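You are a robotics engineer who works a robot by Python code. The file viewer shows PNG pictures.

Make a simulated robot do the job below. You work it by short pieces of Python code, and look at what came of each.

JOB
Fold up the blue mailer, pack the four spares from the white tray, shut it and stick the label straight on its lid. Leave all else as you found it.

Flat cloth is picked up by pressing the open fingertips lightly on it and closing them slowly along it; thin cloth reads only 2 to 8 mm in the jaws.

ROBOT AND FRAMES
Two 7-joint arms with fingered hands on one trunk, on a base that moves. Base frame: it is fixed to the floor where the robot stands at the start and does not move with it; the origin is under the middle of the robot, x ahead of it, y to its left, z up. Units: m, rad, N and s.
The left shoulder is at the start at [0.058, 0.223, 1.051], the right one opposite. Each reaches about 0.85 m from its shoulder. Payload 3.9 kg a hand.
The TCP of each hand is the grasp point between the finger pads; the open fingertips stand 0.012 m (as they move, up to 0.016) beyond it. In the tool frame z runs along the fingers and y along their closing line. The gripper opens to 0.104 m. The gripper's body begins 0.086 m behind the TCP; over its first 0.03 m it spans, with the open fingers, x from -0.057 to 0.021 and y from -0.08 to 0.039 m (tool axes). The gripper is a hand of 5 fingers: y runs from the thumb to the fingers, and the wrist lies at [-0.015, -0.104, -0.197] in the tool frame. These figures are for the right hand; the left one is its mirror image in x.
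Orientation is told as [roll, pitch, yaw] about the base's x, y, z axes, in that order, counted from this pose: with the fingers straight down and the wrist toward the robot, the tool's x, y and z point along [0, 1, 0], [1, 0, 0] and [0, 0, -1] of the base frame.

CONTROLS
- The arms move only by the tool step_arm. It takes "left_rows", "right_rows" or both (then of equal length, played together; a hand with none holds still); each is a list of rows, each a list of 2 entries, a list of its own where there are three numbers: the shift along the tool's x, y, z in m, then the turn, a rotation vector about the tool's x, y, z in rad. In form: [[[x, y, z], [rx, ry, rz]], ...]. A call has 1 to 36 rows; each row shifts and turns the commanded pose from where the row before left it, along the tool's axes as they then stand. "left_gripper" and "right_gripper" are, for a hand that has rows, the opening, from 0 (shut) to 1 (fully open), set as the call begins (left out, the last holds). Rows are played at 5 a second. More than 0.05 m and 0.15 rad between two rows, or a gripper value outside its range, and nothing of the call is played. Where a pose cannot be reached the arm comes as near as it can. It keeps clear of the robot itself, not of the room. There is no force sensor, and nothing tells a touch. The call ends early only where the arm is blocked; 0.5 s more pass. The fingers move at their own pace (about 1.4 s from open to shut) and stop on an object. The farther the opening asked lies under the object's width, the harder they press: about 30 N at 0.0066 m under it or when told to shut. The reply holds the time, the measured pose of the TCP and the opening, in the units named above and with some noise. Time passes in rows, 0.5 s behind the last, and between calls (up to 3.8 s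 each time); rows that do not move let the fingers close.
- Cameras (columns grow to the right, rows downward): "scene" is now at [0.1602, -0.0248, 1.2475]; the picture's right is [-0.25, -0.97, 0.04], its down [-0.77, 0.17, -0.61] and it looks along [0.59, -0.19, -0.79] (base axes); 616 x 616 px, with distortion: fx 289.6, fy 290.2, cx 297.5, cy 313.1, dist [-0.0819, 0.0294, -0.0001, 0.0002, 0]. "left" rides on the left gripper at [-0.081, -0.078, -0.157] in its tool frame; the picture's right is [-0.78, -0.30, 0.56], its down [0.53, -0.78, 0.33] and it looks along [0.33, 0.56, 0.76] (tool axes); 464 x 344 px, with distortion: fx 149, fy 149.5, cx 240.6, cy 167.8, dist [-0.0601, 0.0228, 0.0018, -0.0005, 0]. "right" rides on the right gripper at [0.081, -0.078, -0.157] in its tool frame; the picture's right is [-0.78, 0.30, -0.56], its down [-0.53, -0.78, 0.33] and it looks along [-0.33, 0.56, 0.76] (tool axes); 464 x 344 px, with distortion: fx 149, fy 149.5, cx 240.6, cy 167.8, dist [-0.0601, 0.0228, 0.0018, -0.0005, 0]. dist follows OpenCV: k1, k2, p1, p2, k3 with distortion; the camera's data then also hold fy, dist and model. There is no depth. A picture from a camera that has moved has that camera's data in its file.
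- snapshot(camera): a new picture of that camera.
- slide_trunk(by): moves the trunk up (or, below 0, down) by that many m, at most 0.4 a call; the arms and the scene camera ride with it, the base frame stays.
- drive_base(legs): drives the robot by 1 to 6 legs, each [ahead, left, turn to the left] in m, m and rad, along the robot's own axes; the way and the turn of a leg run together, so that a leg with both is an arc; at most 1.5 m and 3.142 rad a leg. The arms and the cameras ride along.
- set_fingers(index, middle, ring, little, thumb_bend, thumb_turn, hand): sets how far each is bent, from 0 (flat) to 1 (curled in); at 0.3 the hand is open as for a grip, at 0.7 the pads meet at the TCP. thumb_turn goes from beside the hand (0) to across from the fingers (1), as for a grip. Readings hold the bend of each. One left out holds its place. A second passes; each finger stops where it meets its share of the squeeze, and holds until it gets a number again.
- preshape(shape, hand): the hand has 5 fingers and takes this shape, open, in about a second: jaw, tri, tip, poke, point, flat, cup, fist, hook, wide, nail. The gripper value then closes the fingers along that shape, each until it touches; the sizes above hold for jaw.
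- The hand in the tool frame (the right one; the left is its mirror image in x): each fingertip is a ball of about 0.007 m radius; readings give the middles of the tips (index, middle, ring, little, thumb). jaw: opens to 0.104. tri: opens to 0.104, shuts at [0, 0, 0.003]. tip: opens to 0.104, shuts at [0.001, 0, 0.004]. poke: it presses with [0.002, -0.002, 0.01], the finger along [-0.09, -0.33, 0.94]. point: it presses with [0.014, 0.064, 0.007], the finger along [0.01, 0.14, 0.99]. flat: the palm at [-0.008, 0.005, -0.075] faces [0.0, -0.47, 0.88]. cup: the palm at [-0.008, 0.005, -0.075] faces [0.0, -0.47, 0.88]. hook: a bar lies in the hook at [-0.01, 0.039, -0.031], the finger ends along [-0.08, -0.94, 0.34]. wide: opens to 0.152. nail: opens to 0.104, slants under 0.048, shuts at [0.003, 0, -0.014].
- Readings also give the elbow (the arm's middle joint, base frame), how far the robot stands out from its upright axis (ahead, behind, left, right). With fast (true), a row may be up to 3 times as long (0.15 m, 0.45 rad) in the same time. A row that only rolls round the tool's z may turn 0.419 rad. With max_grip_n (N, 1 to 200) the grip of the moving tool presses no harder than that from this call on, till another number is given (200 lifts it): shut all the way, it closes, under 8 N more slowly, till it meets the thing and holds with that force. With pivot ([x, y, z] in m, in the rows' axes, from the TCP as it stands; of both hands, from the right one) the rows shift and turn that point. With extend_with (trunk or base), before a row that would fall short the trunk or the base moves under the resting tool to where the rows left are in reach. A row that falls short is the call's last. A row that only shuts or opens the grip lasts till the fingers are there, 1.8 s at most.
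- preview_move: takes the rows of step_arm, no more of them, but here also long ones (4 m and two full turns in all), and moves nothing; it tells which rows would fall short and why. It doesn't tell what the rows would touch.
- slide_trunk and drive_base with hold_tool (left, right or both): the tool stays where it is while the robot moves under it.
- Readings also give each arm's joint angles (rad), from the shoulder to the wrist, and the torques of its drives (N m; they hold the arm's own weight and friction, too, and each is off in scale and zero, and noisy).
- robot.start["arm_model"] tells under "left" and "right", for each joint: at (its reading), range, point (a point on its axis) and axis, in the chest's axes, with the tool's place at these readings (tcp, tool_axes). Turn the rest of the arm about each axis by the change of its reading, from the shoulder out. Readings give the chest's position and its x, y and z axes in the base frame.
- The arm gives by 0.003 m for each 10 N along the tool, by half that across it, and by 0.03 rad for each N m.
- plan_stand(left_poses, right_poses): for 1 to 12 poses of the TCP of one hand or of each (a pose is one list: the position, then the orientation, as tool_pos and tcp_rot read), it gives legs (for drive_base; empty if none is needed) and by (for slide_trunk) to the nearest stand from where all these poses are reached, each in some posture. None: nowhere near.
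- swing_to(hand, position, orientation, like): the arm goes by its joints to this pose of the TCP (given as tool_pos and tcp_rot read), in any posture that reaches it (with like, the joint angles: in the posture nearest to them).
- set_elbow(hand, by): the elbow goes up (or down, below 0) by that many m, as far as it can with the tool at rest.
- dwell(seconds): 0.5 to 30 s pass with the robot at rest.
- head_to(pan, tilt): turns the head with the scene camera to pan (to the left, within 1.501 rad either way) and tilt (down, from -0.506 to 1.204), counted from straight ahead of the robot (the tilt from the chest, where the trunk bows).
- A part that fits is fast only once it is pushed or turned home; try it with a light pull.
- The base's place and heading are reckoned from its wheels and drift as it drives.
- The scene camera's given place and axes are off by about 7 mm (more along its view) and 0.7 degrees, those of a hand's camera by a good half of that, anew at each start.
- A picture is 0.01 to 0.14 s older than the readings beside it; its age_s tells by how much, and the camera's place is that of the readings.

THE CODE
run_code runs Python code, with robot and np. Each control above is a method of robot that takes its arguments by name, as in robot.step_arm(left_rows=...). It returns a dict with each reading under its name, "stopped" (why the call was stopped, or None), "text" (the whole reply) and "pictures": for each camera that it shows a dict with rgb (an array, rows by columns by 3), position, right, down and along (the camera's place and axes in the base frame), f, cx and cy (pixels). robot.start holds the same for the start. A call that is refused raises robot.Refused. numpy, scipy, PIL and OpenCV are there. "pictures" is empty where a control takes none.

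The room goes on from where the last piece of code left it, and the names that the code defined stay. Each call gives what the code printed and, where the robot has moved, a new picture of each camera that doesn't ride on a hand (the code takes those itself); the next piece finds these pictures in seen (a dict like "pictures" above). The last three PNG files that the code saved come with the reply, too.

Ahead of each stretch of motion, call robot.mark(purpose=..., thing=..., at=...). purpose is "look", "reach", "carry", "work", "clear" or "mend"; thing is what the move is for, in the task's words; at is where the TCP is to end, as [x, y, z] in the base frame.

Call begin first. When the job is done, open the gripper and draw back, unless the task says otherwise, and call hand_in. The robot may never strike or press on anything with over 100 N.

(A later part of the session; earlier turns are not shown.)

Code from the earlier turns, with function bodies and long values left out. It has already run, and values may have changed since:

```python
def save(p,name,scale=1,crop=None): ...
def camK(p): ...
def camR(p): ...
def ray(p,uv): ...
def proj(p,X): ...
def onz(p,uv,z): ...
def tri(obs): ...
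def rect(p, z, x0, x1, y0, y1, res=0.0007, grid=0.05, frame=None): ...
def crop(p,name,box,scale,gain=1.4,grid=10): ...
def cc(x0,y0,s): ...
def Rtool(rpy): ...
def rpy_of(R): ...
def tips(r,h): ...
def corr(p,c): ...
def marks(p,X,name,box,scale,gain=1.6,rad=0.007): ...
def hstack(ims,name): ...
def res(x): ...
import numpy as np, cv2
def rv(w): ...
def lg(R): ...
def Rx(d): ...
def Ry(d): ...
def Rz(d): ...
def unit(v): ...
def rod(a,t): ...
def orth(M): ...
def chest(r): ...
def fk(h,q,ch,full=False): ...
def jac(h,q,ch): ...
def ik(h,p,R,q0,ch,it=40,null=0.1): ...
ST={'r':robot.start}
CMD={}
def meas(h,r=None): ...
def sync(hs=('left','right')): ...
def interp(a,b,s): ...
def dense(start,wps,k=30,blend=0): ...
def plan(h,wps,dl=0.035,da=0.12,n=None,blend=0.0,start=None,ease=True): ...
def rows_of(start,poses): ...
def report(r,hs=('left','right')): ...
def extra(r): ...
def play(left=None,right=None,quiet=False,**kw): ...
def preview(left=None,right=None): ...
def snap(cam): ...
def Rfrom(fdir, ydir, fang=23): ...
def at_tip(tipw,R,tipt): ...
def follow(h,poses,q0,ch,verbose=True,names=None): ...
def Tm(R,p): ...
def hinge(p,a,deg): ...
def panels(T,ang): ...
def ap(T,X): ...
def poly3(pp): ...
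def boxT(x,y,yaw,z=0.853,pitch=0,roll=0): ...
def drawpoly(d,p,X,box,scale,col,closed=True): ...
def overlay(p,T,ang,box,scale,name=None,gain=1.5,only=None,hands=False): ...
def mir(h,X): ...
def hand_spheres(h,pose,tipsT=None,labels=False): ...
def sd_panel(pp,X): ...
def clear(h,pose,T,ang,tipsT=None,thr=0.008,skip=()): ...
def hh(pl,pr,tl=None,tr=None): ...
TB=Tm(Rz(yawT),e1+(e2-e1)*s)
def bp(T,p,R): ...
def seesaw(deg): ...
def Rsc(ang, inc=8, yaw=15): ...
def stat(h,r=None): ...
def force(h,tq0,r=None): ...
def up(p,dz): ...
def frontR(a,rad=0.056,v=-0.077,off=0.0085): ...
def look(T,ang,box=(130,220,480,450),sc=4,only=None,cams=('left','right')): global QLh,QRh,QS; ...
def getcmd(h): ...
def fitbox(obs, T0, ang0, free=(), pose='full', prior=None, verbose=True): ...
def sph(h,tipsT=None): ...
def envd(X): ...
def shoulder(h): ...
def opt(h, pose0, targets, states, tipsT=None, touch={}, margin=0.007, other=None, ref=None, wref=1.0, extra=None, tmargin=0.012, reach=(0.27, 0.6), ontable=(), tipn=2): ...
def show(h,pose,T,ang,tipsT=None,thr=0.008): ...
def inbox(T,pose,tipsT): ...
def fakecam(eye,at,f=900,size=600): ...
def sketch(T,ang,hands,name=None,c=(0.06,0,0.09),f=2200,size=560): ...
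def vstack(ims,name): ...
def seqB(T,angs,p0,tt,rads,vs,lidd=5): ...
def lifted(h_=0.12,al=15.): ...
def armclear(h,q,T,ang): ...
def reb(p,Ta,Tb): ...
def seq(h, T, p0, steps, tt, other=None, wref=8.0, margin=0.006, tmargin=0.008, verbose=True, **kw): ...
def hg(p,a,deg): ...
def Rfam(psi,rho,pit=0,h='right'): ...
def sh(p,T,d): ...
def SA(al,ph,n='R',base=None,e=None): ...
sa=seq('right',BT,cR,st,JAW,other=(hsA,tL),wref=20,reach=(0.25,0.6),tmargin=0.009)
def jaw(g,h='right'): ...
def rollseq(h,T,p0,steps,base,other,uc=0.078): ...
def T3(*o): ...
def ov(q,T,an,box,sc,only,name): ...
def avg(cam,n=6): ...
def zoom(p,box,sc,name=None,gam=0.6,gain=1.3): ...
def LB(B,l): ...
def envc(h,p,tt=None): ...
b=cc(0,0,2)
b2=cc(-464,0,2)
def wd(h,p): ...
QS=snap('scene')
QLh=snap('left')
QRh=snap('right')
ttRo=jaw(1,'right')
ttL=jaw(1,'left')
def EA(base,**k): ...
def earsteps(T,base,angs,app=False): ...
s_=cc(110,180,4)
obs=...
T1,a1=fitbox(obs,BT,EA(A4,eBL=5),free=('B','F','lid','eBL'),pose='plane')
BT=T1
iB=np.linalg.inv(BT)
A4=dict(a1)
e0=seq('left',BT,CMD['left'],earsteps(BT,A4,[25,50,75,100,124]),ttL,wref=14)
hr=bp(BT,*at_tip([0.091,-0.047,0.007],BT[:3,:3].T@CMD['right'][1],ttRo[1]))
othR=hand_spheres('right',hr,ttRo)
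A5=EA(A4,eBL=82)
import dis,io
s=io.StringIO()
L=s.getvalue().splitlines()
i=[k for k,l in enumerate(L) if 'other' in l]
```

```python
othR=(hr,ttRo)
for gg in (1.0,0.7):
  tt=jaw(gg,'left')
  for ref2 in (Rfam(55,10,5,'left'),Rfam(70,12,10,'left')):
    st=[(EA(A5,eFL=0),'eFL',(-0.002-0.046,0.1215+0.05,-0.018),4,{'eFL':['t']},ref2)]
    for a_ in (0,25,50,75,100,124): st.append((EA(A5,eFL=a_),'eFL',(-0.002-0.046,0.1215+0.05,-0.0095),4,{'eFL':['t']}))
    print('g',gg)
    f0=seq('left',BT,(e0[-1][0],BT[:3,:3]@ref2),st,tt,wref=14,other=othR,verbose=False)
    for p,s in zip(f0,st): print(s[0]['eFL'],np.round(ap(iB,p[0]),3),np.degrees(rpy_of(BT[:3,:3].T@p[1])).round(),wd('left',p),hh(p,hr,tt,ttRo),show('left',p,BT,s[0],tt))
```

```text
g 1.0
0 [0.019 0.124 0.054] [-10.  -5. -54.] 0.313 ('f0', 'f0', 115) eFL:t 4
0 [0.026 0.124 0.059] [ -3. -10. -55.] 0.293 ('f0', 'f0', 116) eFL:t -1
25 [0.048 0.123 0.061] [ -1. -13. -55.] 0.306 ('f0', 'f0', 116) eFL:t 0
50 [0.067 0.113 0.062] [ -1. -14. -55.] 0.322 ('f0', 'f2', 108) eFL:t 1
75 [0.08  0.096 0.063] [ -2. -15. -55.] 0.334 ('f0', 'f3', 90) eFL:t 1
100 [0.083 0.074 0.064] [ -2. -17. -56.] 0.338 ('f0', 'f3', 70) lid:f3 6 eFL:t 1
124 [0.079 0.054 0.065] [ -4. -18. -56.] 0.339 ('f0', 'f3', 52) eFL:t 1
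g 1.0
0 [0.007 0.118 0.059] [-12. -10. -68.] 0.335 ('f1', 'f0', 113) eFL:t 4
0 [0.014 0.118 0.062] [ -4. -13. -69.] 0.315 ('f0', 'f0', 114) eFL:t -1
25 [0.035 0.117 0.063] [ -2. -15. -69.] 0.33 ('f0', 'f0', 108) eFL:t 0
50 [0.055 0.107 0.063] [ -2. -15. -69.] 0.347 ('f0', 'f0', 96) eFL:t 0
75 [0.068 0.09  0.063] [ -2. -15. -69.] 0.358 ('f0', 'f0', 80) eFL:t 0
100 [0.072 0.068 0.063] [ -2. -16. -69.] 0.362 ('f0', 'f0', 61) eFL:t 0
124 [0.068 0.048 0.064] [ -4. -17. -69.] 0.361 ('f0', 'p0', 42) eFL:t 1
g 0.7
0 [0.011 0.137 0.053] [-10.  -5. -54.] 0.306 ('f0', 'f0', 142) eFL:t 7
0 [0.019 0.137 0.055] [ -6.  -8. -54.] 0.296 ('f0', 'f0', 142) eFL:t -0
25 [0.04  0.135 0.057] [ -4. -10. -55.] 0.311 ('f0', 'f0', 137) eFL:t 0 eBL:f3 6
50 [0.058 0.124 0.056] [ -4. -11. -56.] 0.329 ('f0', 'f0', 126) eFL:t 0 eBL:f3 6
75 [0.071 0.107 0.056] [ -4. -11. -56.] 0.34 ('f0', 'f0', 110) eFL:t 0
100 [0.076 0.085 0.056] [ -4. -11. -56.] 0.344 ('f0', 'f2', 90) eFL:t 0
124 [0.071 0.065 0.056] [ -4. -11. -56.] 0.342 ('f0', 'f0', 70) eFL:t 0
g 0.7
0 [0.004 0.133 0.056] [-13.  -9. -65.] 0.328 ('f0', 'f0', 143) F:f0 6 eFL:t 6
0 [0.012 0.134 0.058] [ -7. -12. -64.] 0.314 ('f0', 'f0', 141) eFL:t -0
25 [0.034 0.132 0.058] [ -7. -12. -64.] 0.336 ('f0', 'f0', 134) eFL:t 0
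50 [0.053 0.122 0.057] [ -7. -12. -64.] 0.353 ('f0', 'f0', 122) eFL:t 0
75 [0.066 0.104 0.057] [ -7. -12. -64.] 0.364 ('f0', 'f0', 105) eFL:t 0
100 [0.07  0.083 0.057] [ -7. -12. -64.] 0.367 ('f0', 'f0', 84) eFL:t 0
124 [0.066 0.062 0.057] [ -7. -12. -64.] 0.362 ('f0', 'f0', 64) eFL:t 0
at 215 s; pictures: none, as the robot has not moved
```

```python
tt7=jaw(0.7,'left')
BTold=boxT(0.4408,-0.1855,4.5,0.8533)
M=np.diag([1,-1,1.]);Mx=np.diag([-1,1,1.])
def mirp(p,Ta,Tb):
    x=ap(np.linalg.inv(Ta),p[0]);R=Ta[:3,:3].T@p[1];return bp(Tb,M@x,M@R@Mx)
saL=[mirp(p,BTold,BT) for p in sa]
A6=EA(A5,eFL=82)
def chk(h,P,an,tt,other=None,thr=0.012):
    for p in P: print(np.round(ap(iB,p[0]),3),np.degrees(rpy_of(BT[:3,:3].T@p[1])).round(),wd(h,p),show(h,p,BT,an,tt,thr=thr),'env',round(envc(h,p,tt),3),(hh(p,other[0],tt,other[1]) if h=='left' else hh(other[0],p,other[1],tt)) if other else '')
t1=(ap(BT,[0.055,0.172,0.066]),interp(e0[-1],f0[0],0.45)[1]);t2=(ap(BT,[0.003,0.165,0.072]),interp(e0[-1],f0[0],0.9)[1])
pT=plan('left',[t1,t2,f0[0]],dl=0.025,blend=0.015,start=e0[-1]);chk('left',pT,EA(A5,eBL=90),tt7,othR)
print('flap')
for p,(al,ph) in zip(saL,[(0,0),(8,5),(28,14),(50,22),(72,30),(88,35)]):
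    chk('left',[p],SA(al,ph,'L',A6),ttL,othR);print('    ',np.round(inbox(BT,p,ttL)[:3],3).tolist(),np.round(inbox(TB,p,ttL)[:,0],3))
```

```text
[0.079 0.157 0.05 ] [-39.  -2. -53.] 0.465 eBL:f0 -8 dL:palm 11 env 0.028 ('f0', 'f2', 157)
[0.065 0.166 0.059] [-34.  -4. -56.] 0.441 eBL:f0 2 env 0.041 ('f0', 'f0', 166)
[0.049 0.171 0.067] [-28.  -6. -58.] 0.414  env 0.053 ('f0', 'f0', 172)
[0.027 0.168 0.069] [-22.  -7. -60.] 0.378 eFL:t 6 env 0.059 ('f0', 'f0', 172)
[0.006 0.163 0.07 ] [-16.  -9. -63.] 0.343 F:f0 9 eFL:f0 10 env 0.064 ('f0', 'f0', 172)
[0.003 0.142 0.061] [-14.  -9. -64.] 0.331 F:f0 6 eFL:t 8 env 0.056 ('f0', 'f0', 152)
[0.004 0.133 0.056] [-13.  -9. -65.] 0.328 F:f0 6 eFL:t 6 env 0.052 ('f0', 'f0', 143)
flap
[-0.023  0.285 -0.064] [  1. -48. -50.] 0.415 iL:f2 4 env 0.019 ('f0', 'f0', 291)
     [[-0.001, 0.249, -0.022], [0.012, 0.259, -0.022], [0.024, 0.272, -0.018]] [-0.05  -0.037 -0.026 -0.026 -0.099]
[-0.014  0.282 -0.017] [ -0. -49. -52.] 0.396 iL:f1 -6 env 0.029 ('f0', 'f0', 287)
     [[0.006, 0.247, 0.026], [0.02, 0.256, 0.026], [0.032, 0.269, 0.029]] [-0.043 -0.029 -0.018 -0.017 -0.089]
[-0.006  0.27   0.035] [  5. -43. -63.] 0.366 iL:f0 -6 env 0.069 ('f0', 'f0', 274)
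     [[0.01, 0.227, 0.073], [0.025, 0.235, 0.073], [0.038, 0.245, 0.078]] [-0.038 -0.023 -0.01  -0.007 -0.076]
[0.022 0.24  0.074] [  1. -40. -74.] 0.393 iL:f0 -4 env 0.047 ('f0', 'f0', 246)
     [[0.029, 0.193, 0.11], [0.045, 0.197, 0.109], [0.061, 0.203, 0.113]] [-0.017 -0.001  0.015  0.024 -0.04 ]
[0.06  0.196 0.092] [ -0. -42. -88.] 0.444 iL:f1 8 env 0.046 ('f1', 'p0', 207)
     [[0.055, 0.15, 0.13], [0.072, 0.15, 0.129], [0.089, 0.153, 0.133]] [0.012 0.029 0.045 0.059 0.01 ]
[0.065 0.147 0.092] [  0. -42. -90.] 0.437 iL:f1 0 env 0.046 ('f1', 'palm', 159)
     [[0.059, 0.101, 0.129], [0.076, 0.1, 0.129], [0.093, 0.102, 0.132]] [0.018 0.035 0.052 0.066 0.02 ]
at 215 s; pictures: none, as the robot has not moved
```

```python
pR=plan('right',[up(hr,-0.010)],n=3)
pE=[CMD['left']]*3+plan('left',e0,dl=0.02)
play(left=pE+[pE[-1]],right=pR+[pR[-1]]*(len(pE)+1-3))
stat('left');stat('right')
QS=snap('scene');im1=overlay(QS,BT,EA(A4,eBL=124),(130,270,370,430),4)
robot.mark(purpose='work',thing='left front ear of the blue mailer',at=[float(x) for x in f0[-1][0]])
pF=plan('left',[t1,t2,f0[0]],dl=0.025,blend=0.015)
play(left=pF,left_gripper=0.7)
stat('left')
look(BT,A5,box=(110,220,460,450))
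print(inbox(BT,meas('left'),np.array(ST['r']['left_fingertips'])))
```

```text
left pos [0.4806 0.0017 0.8976] err mm [-1.3  0.8 -0.5] rot err [ 0.001 -0.002  0.011] w 0.0974 q [1.237, 1.009, -1.326, 1.557, 2.271, -1.091, -0.346]
right pos [ 0.5193 -0.2525  0.866 ] err mm [-0.5  1.   7.6] rot err [ 0.037 -0.006 -0.007] w 0.1035 q [0.88, 0.508, -0.735, 1.773, 1.321, -1.518, -0.627]
left err [-1.3  0.8 -0.5] tips z [0.8919 0.8809 0.8727 0.8759 0.889 ] bend [0.32, 0.31, 0.3, 0.31, 0.34, 0.97] tq [12.14, 2.31, 8.21, 2.31, 1.3, 0.65, -0.03]
right err [-0.5  1.   7.6] tips z [0.8539 0.8529 0.8572 0.8753 0.8596] bend [0.3, 0.31, 0.3, 0.32, 0.3, 0.97] tq [7.39, 1.7, -0.74, 1.05, -0.56, -0.74, -0.03]
left pos [ 0.4024 -0.033   0.909 ] err mm [-2.   0.7 -0.6] rot err [-0.001 -0.002  0.004] w 0.0711 q [1.25, 1.258, -1.347, 2.175, 1.826, -0.77, -0.305]
left err [-2.   0.7 -0.6] tips z [0.9068 0.9028 0.9029 0.9132 0.8922] bend [0.42, 0.42, 0.42, 0.42, 0.43, 0.99] tq [7.68, 3.21, 6.72, 1.05, 0.51, 0.62, -0.05]
[[ 0.0143  0.0925  0.0605]
 [ 0.0295  0.098   0.0565]
 [ 0.0443  0.1051  0.0566]
 [ 0.0605  0.1131  0.0669]
 [-0.0182  0.1729  0.0459]]
at 220 s; pictures: scene, a.png, b.png
```

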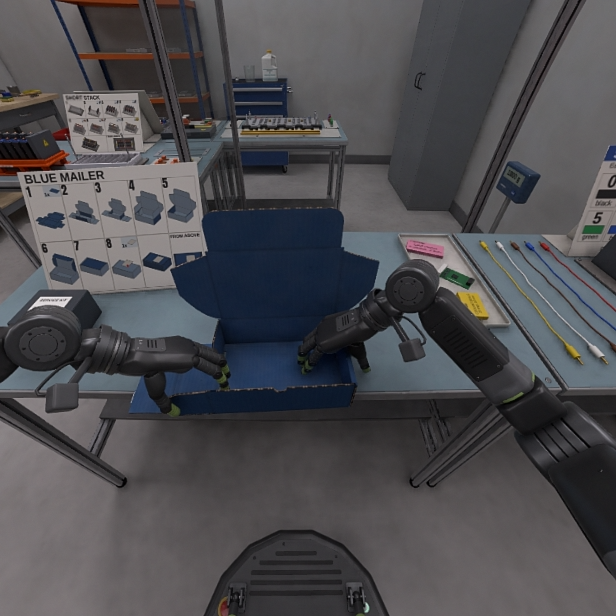

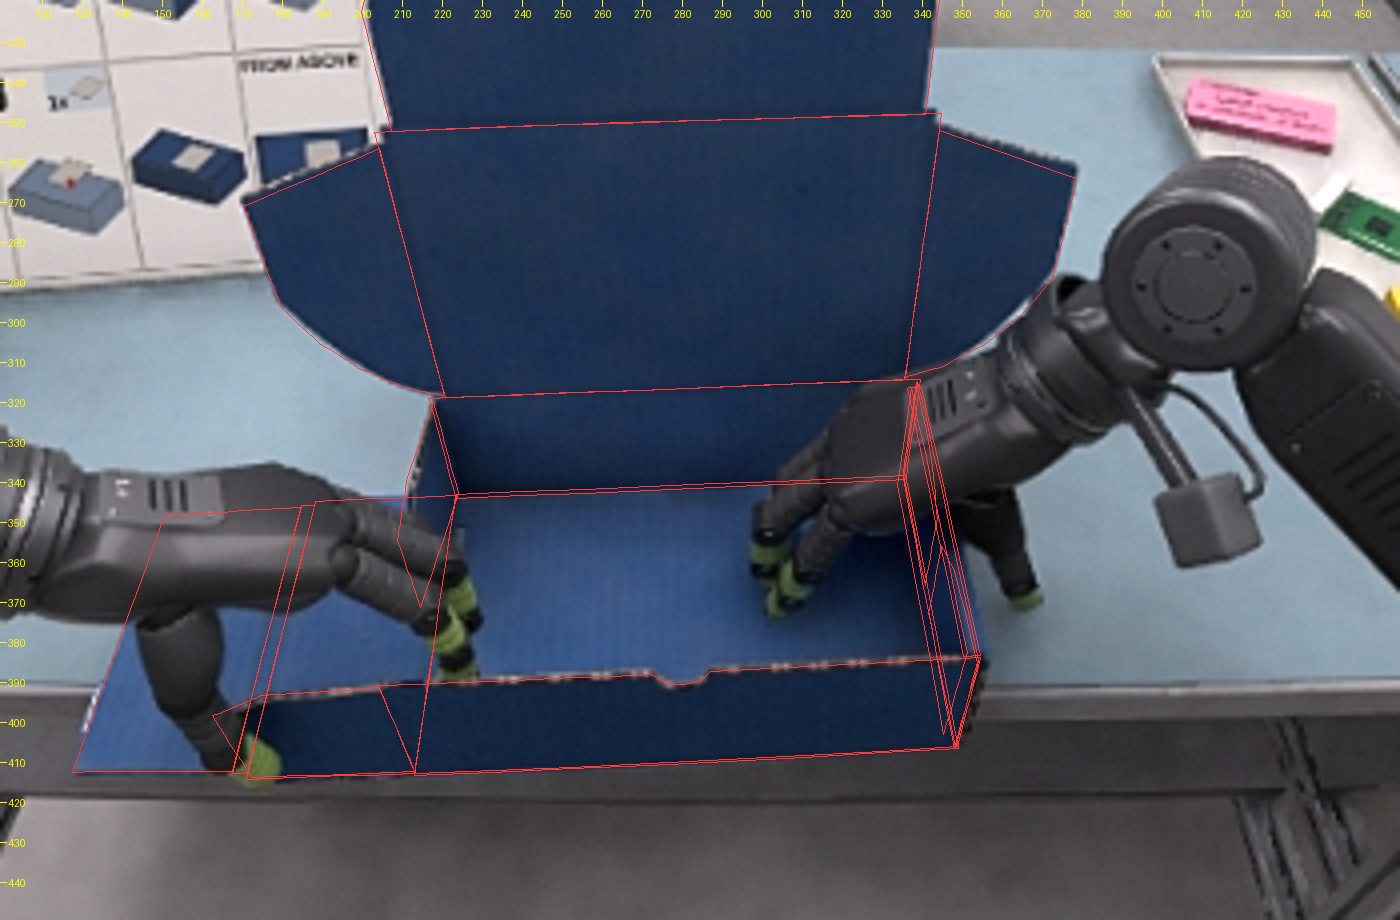

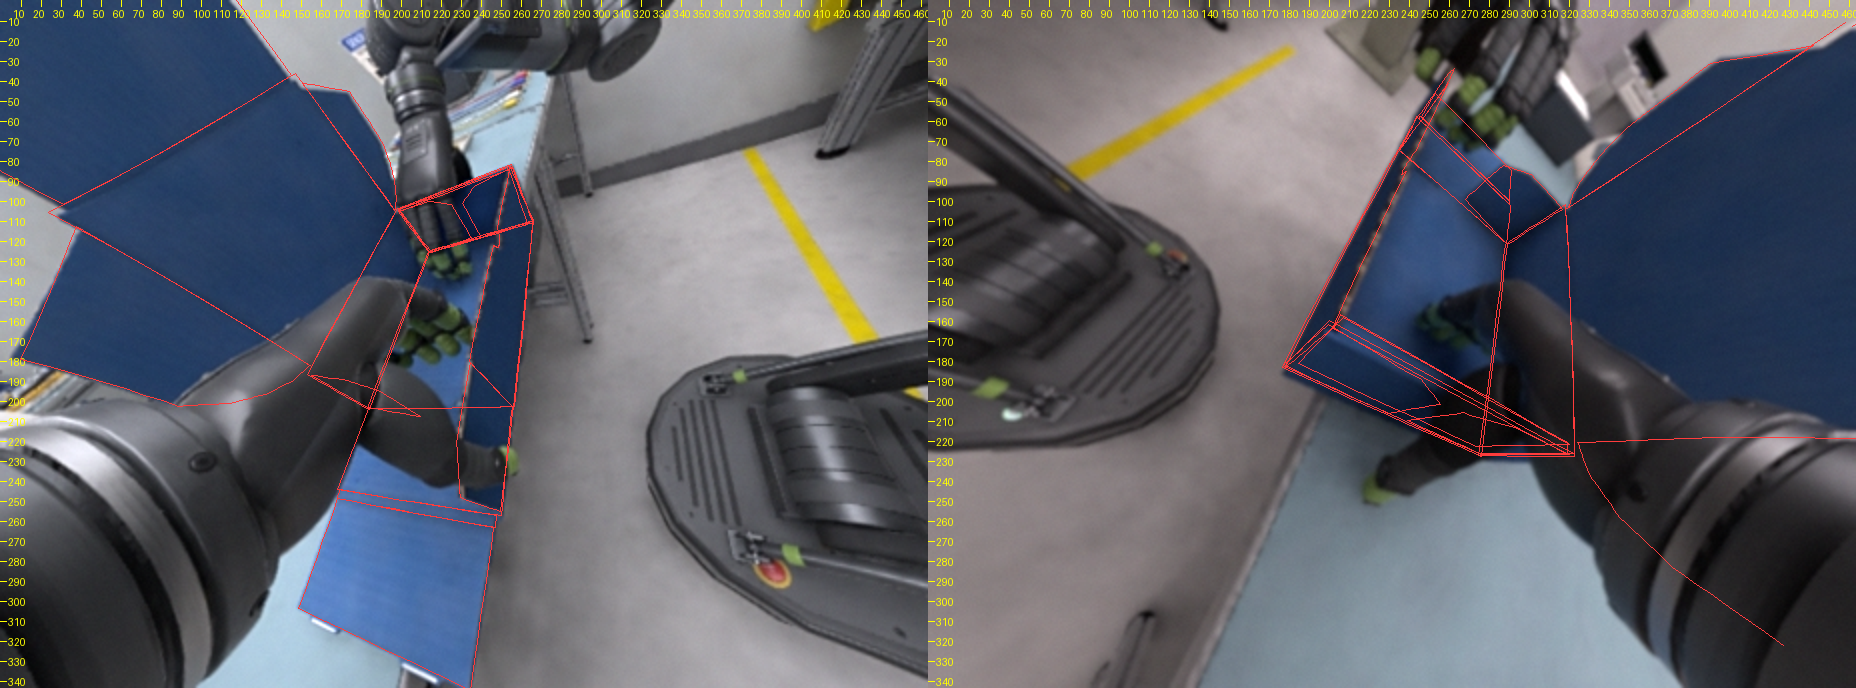

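```python
pG=plan('left',f0[1:],dl=0.02);pG=pG+[pG[-1]]
u1=sh(f0[-1],BT,[-0.003,0.012,0.045])
preF=sh(saL[0],BT,[-0.022,0.04,0.002])
u2=(ap(BT,[0.0,0.25,0.085]),interp(u1,preF,0.5)[1])
u3=sh(preF,BT,[0.0,0.0,0.05]);u3=(u3[0],interp(u1,preF,0.92)[1])
pH=plan('left',[u1,u2,u3,preF,saL[0]],dl=0.04,blend=0.025,start=pG[-1])
chk('left',pH,A6,ttL,othR)
preview(left=pG+pH);
```

```text
[0.064 0.068 0.078] [ -7. -12. -64.] 0.36 eFL:t -1 env 0.058 ('f0', 'p0', 64)
[0.055 0.095 0.1  ] [ -6. -14. -63.] 0.344  env 0.079 ('f0', 'p0', 98)
[0.042 0.133 0.096] [ -5. -18. -62.] 0.326  env 0.076 ('f0', 'p0', 135)
[0.028 0.17  0.093] [ -4. -22. -60.] 0.316  env 0.077 ('f0', 'f0', 173)
[0.015 0.208 0.089] [ -3. -26. -59.] 0.315  env 0.081 ('f0', 'f0', 212)
[0.001 0.245 0.083] [ -2. -30. -57.] 0.322  env 0.086 ('f0', 'f0', 250)
[-0.013  0.271  0.057] [ -1. -35. -56.] 0.336  env 0.085 ('f0', 'f0', 276)
[-0.027  0.294  0.028] [ -0. -39. -54.] 0.357  env 0.065 ('f0', 'f0', 299)
[-0.04   0.316 -0.003] [  0. -44. -52.] 0.387  env 0.052 ('f0', 'f0', 323)
[-0.045  0.324 -0.041] [  1. -47. -51.] 0.418  env 0.043 ('f0', 'f0', 333)
[-0.032  0.3   -0.063] [  1. -48. -50.] 0.424 iL:f1 11 env 0.029 ('f0', 'f0', 309)
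[-0.023  0.285 -0.064] [  1. -48. -50.] 0.418 iL:f2 4 env 0.019 ('f0', 'f0', 291)
every row is in reach
left fingertips at the last pose, as now bent (base frame): [[0.37, 0.086, 0.819], [0.381, 0.098, 0.82], [0.389, 0.112, 0.824], [0.391, 0.13, 0.832], [0.329, 0.127, 0.755]]
at 220 s; pictures: scene
```

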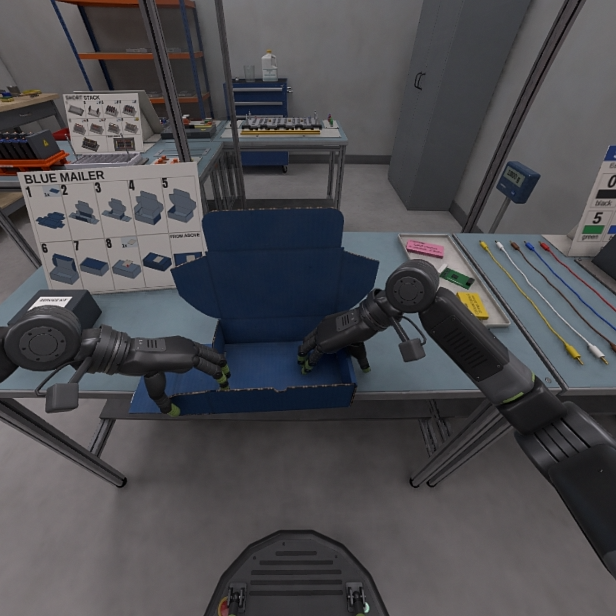

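```python
play(left=pG)
stat('left')
robot.mark(purpose='reach',thing='left side wall of the blue mailer',at=[float(x) for x in saL[0][0]])
play(left=pH,left_gripper=1.0)
stat('left');stat('right')
look(BT,A6,box=(70,220,420,470))
```

```text
left pos [ 0.4782 -0.0909  0.9102] err mm [-0.7  0.6  0.2] rot err [-0.003 -0.001 -0.004] w 0.073 q [1.332, 0.99, -1.396, 2.049, 1.564, -0.721, -0.082]
left err [-0.7  0.6  0.2] tips z [0.9094 0.9071 0.9088 0.9208 0.8908] bend [0.42, 0.42, 0.42, 0.42, 0.41, 1.0] tq [10.73, 2.19, 8.02, 1.91, 0.42, 1.1, 0.02]
left pos [0.3488 0.1079 0.7893] err mm [-0.9 -2.1 -0.4] rot err [-0.    -0.003 -0.003] w 0.0973 q [-0.375, 0.332, 0.574, 1.824, 1.984, -1.253, -1.536]
left err [-0.9 -2.1 -0.4] tips z [0.8235 0.8243 0.8266 0.8382 0.7375] bend [0.3, 0.3, 0.3, 0.31, 0.35, 0.97] tq [0.15, 6.56, 3.32, 6.04, 1.16, 0.09, 0.08]
right err [-0.   0.6  8. ] tips z [0.8541 0.8526 0.8576 0.8758 0.8601] bend [0.3, 0.3, 0.3, 0.32, 0.3, 0.97] tq [7.66, 0.99, -0.43, 1.37, -0.08, -1.01, -0.05]
at 226 s; pictures: scene, a.png, b.png
```

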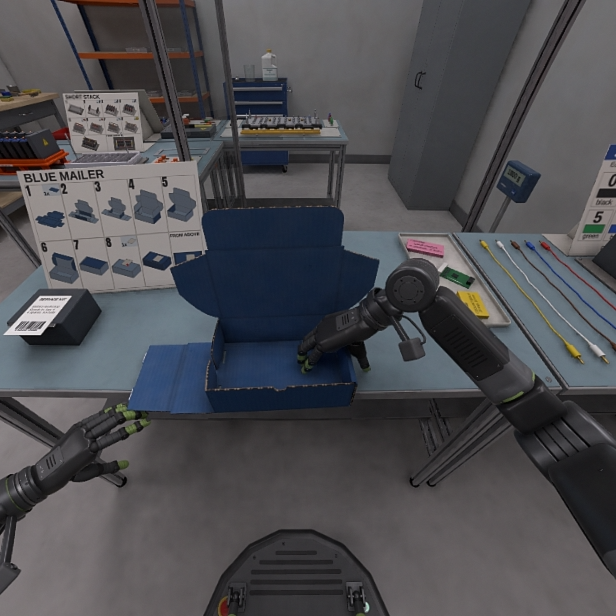

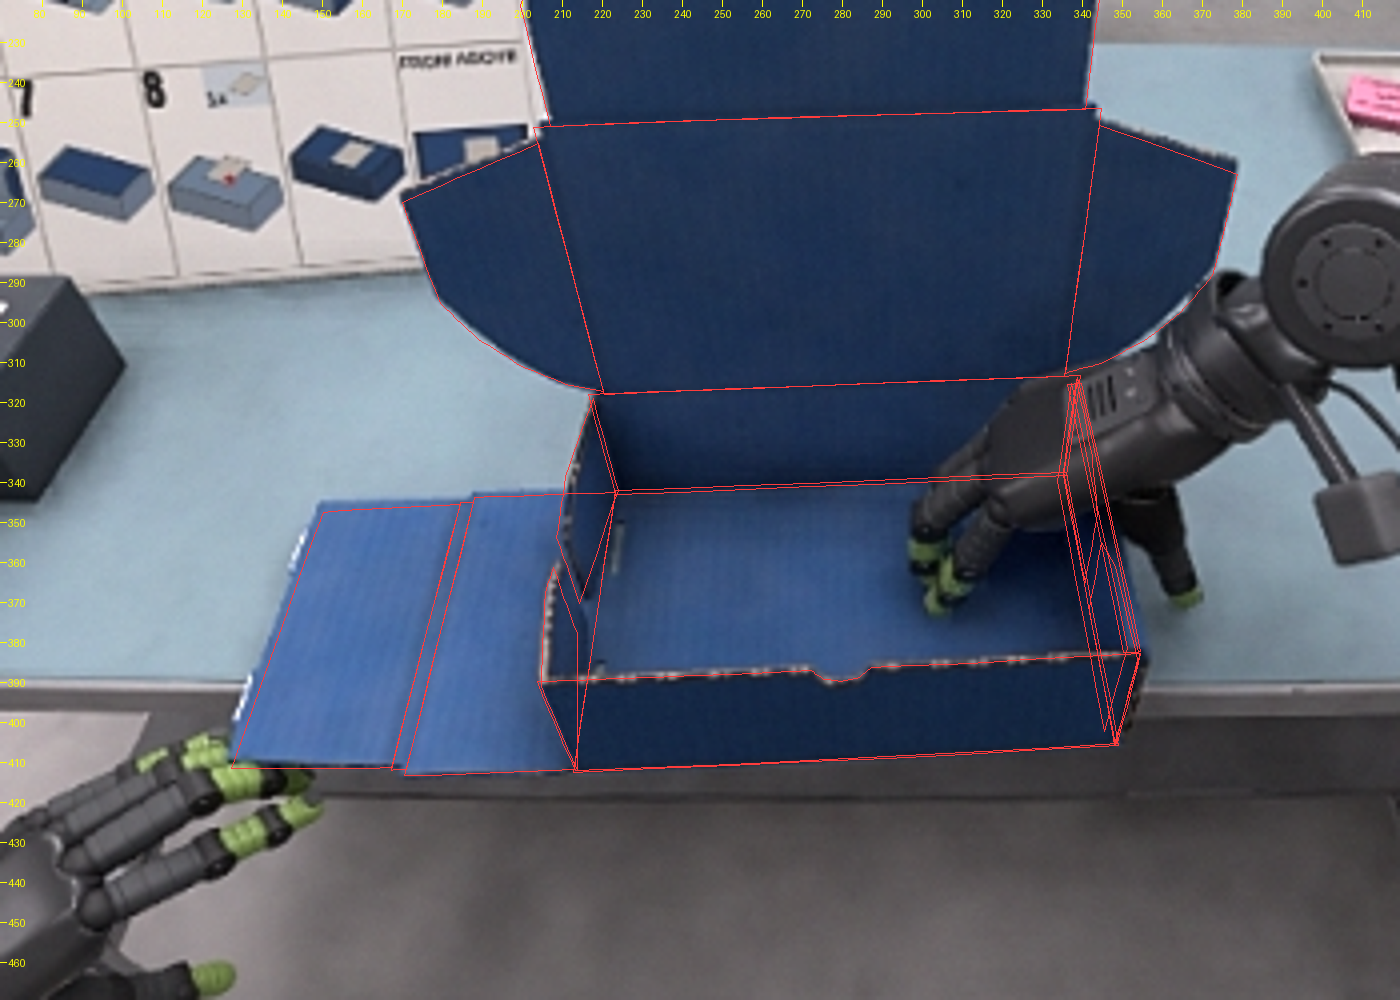

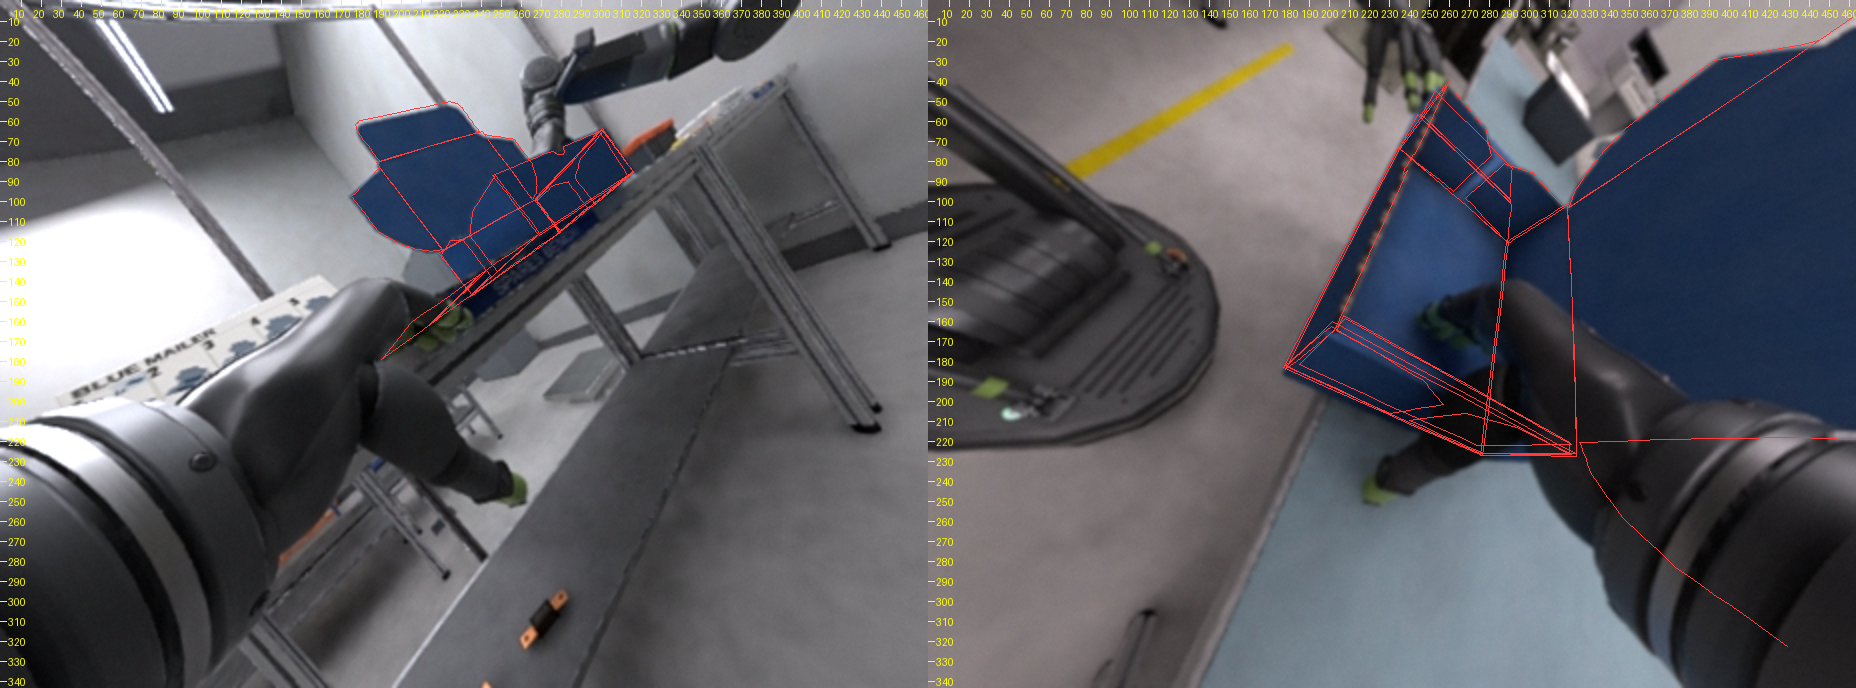

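```python
robot.mark(purpose='work',thing='left side wall of the blue mailer',at=[float(x) for x in saL[5][0]])
stepsL=[(90,70,0.72,0.052,0.040,36),(90,90,0.72,0.055,0.035,30),(90,112,0.60,0.054,0.035,20),(90,136,0.42,0.054,0.031,8),(90,158,0.24,0.053,0.027,2),(90,180,0.03,0.05,0.026,0)]
rL=rollseq('left',BT,saL[5],stepsL,A6,othR)
for p,s in zip(rL,stepsL): print(np.round(ap(iB,p[0]),4),hh(p,hr,jaw(s[2],'left'),ttRo),wd('left',p))
pS=plan('left',saL[1:],dl=0.022,da=0.08)
r=preview(left=pS+plan('left',rL,start=saL[5]))
if 'every row' in r['text']:
    play(left=pS);stat('left');stat('right')
    look(BT,SA(88,35,'L',A6),box=(70,220,420,470))
```

```text
90 70 0.72 5.5 f [ 0.082  0.056 -0.009] t [ 0.071  0.043 -0.009] rpy [  0. -47. -90.] eFL:t 0 sL:t 0 iL:f1 -0
90 90 0.72 3.0 f [ 0.082  0.059 -0.009] t [ 0.071  0.035 -0.009] rpy [  0. -37. -90.] eFL:t 0 sL:t 0 iL:f1 -0
90 112 0.6 2.0 f [ 0.082  0.059 -0.009] t [ 0.071  0.034 -0.009] rpy [  0. -24. -90.] eFL:t 0 sL:t 0 iL:f1 0
90 136 0.42 0.4 f [ 0.082  0.055 -0.009] t [ 0.071  0.035 -0.009] rpy [  0. -10. -90.] eFL:t 0 sL:t 0 iL:f1 -0
90 158 0.24 1.0 f [ 0.082  0.051 -0.009] t [ 0.071  0.032 -0.009] rpy [  0.  -3. -90.] eFL:t -0 sL:t -0 iL:f1 -0
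90 180 0.03 14.4 f [ 0.082  0.05  -0.007] t [ 0.071  0.026 -0.007] rpy [  0.  -1. -91.] eFL:t -2 eBL:f2 5 sL:t -2 iL:f0 -2
[0.071  0.1003 0.0762] ('f1', 'p0', 121) 0.445
[0.071  0.0949 0.0627] ('f1', 'f0', 105) 0.435
[0.071  0.095  0.0509] ('f1', 'f0', 101) 0.422
[0.071  0.1004 0.0413] ('f1', 'f0', 108) 0.414
[0.071  0.1087 0.0342] ('f2', 'f3', 116) 0.413
[0.071  0.1177 0.0278] ('f2', 'f3', 127) 0.415
every row is in reach
left fingertips at the last pose, as now bent (base frame): [[0.477, -0.094, 0.879], [0.494, -0.092, 0.878], [0.51, -0.089, 0.882], [0.525, -0.084, 0.901], [0.463, 0.022, 0.879]]
left pos [ 0.4621 -0.0078  0.9455] err mm [-0.2  0.7  0.2] rot err [ 0.003 -0.003  0.002] w 0.0944 q [0.452, 0.661, -0.089, 1.731, 2.021, -1.445, -1.08]
left err [-0.2  0.7  0.2] tips z [0.9757 0.9746 0.9776 0.9909 0.8985] bend [0.31, 0.31, 0.3, 0.31, 0.35, 0.97] tq [9.0, 6.13, 4.63, 4.65, 1.08, 0.6, -0.04]
right err [-0.3  1.7  8.4] tips z [0.8546 0.8544 0.8581 0.8762 0.8604] bend [0.3, 0.3, 0.3, 0.32, 0.3, 0.97] tq [7.22, 1.75, -0.28, 0.97, -0.4, -1.01, -0.05]
at 231 s; pictures: scene, a.png, b.png
```

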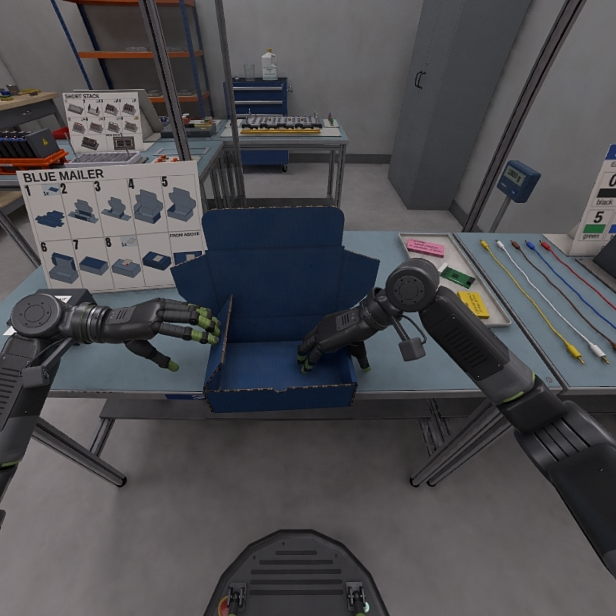

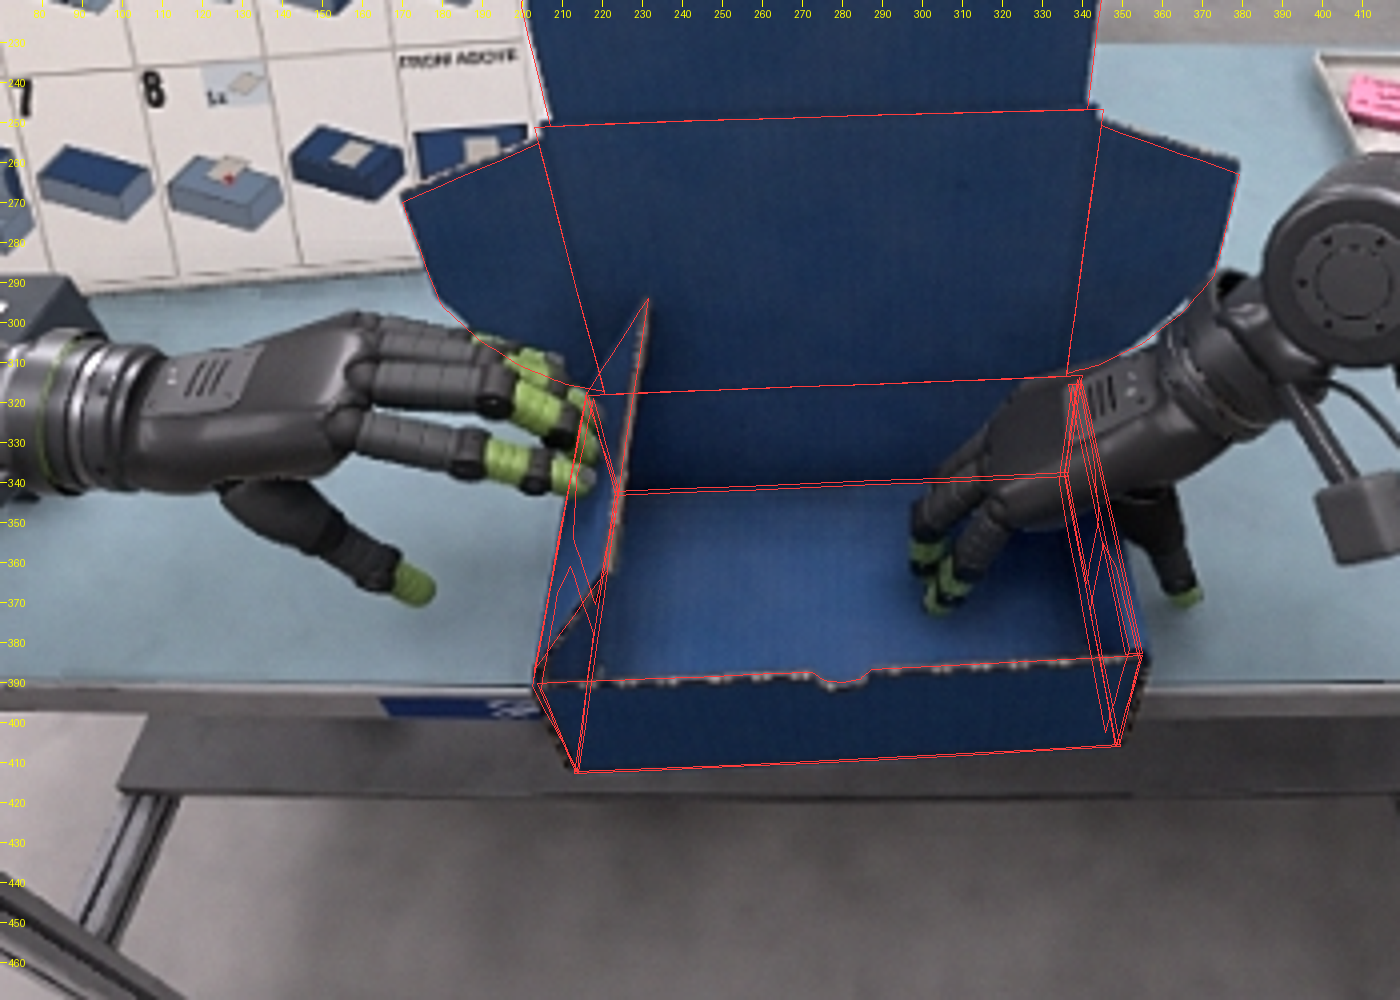

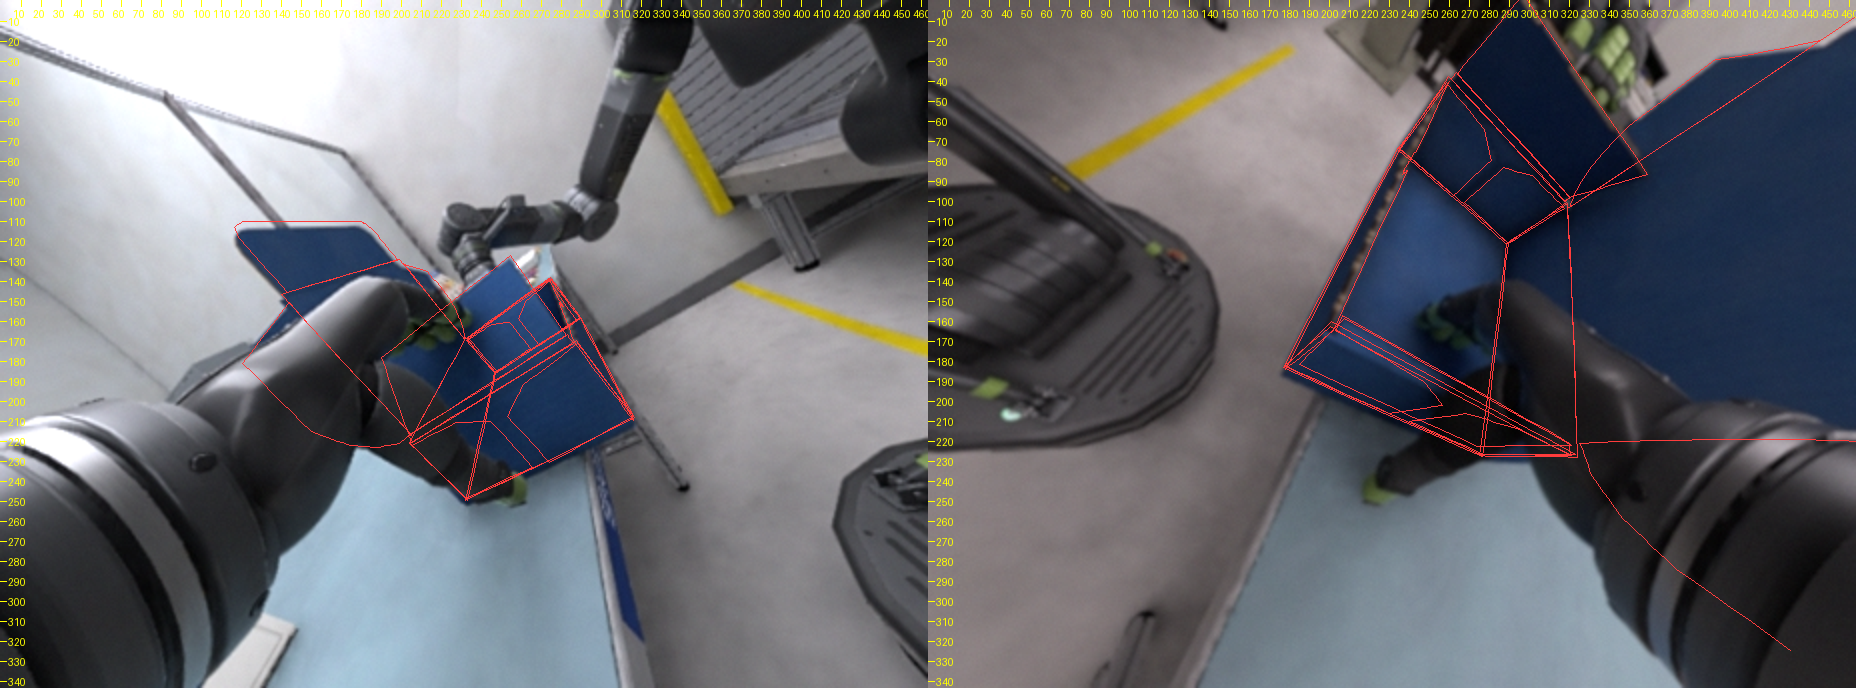

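```python
robot.mark(purpose='work',thing='left inner wall of the blue mailer',at=[float(x) for x in rL[-1][0]])
play(left=plan('left',rL[:2],dl=0.016,da=0.07),left_gripper=0.72)
stat('left')
for i in (2,3,4):
    play(left=plan('left',[rL[i]],n=2),left_gripper=stepsL[i][2])
    stat('left');w=ST['r']['left_width']
    if w>stepsL[i][2]*0.104+0.009 or np.linalg.norm(meas('left')[0]-CMD['left'][0])>0.006: print('stall',i);break
stat('right')
look(BT,SA(90,stepsL[i][1],'L',A6),box=(130,250,380,430),sc=5)
print(inbox(BT,meas('left'),np.array(ST['r']['left_fingertips'])))
```

```text
left pos [ 0.4774 -0.0571  0.9173] err mm [-0.5  1.4  1.3] rot err [ 0.006  0.001 -0.003] w 0.0759 q [0.496, 0.606, -0.236, 1.763, 1.871, -1.358, -1.037]
left err [-0.5  1.4  1.3] tips z [0.9327 0.9321 0.9345 0.9461 0.8802] bend [0.42, 0.42, 0.45, 0.46, 0.4, 0.99] tq [9.71, 5.11, 3.52, 4.56, 0.93, 0.43, 0.07]
left pos [ 0.4773 -0.0572  0.9058] err mm [-0.5  1.2  1.6] rot err [ 0.003 -0.001  0.   ] w 0.064 q [0.599, 0.648, -0.353, 1.817, 1.71, -1.389, -0.895]
left err [-0.5  1.2  1.6] tips z [0.9106 0.9112 0.9131 0.9254 0.8804] bend [0.46, 0.46, 0.49, 0.49, 0.45, 0.99] tq [9.84, 5.14, 4.52, 3.92, 0.68, 0.46, -0.06]
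left pos [ 0.4762 -0.0532  0.8958] err mm [-0.6 -0.2  1.2] rot err [ 0.004 -0.006  0.001] w 0.0492 q [0.733, 0.66, -0.496, 1.859, 1.541, -1.482, -0.738]
left err [-0.6 -0.2  1.2] tips z [0.8896 0.8909 0.8926 0.9061 0.8809] bend [0.51, 0.51, 0.54, 0.54, 0.51, 1.0] tq [10.66, 4.45, 5.11, 3.26, 0.41, 0.24, 0.03]
left pos [ 0.4748 -0.0453  0.889 ] err mm [-0.5 -0.3  1.5] rot err [ 0.002  0.001 -0.   ] w 0.0365 q [0.784, 0.661, -0.557, 1.862, 1.477, -1.541, -0.695]
left err [-0.5 -0.3  1.5] tips z [0.8793 0.8796 0.883  0.8952 0.8788] bend [0.56, 0.55, 0.57, 0.59, 0.57, 1.0] tq [10.73, 4.69, 5.94, 2.69, 0.32, 0.18, -0.01]
stall 4
right err [1.  0.1 7.1] tips z [0.8535 0.8528 0.8569 0.8749 0.8589] bend [0.3, 0.3, 0.3, 0.32, 0.3, 0.97] tq [8.02, 1.74, -0.07, 0.78, -0.64, -0.95, -0.09]
[[0.0649 0.0829 0.033 ]
 [0.0816 0.0821 0.0333]
 [0.0989 0.083  0.0367]
 [0.1134 0.0848 0.0489]
 [0.0705 0.1307 0.0325]]
at 236 s; pictures: scene, a.png, b.png
```

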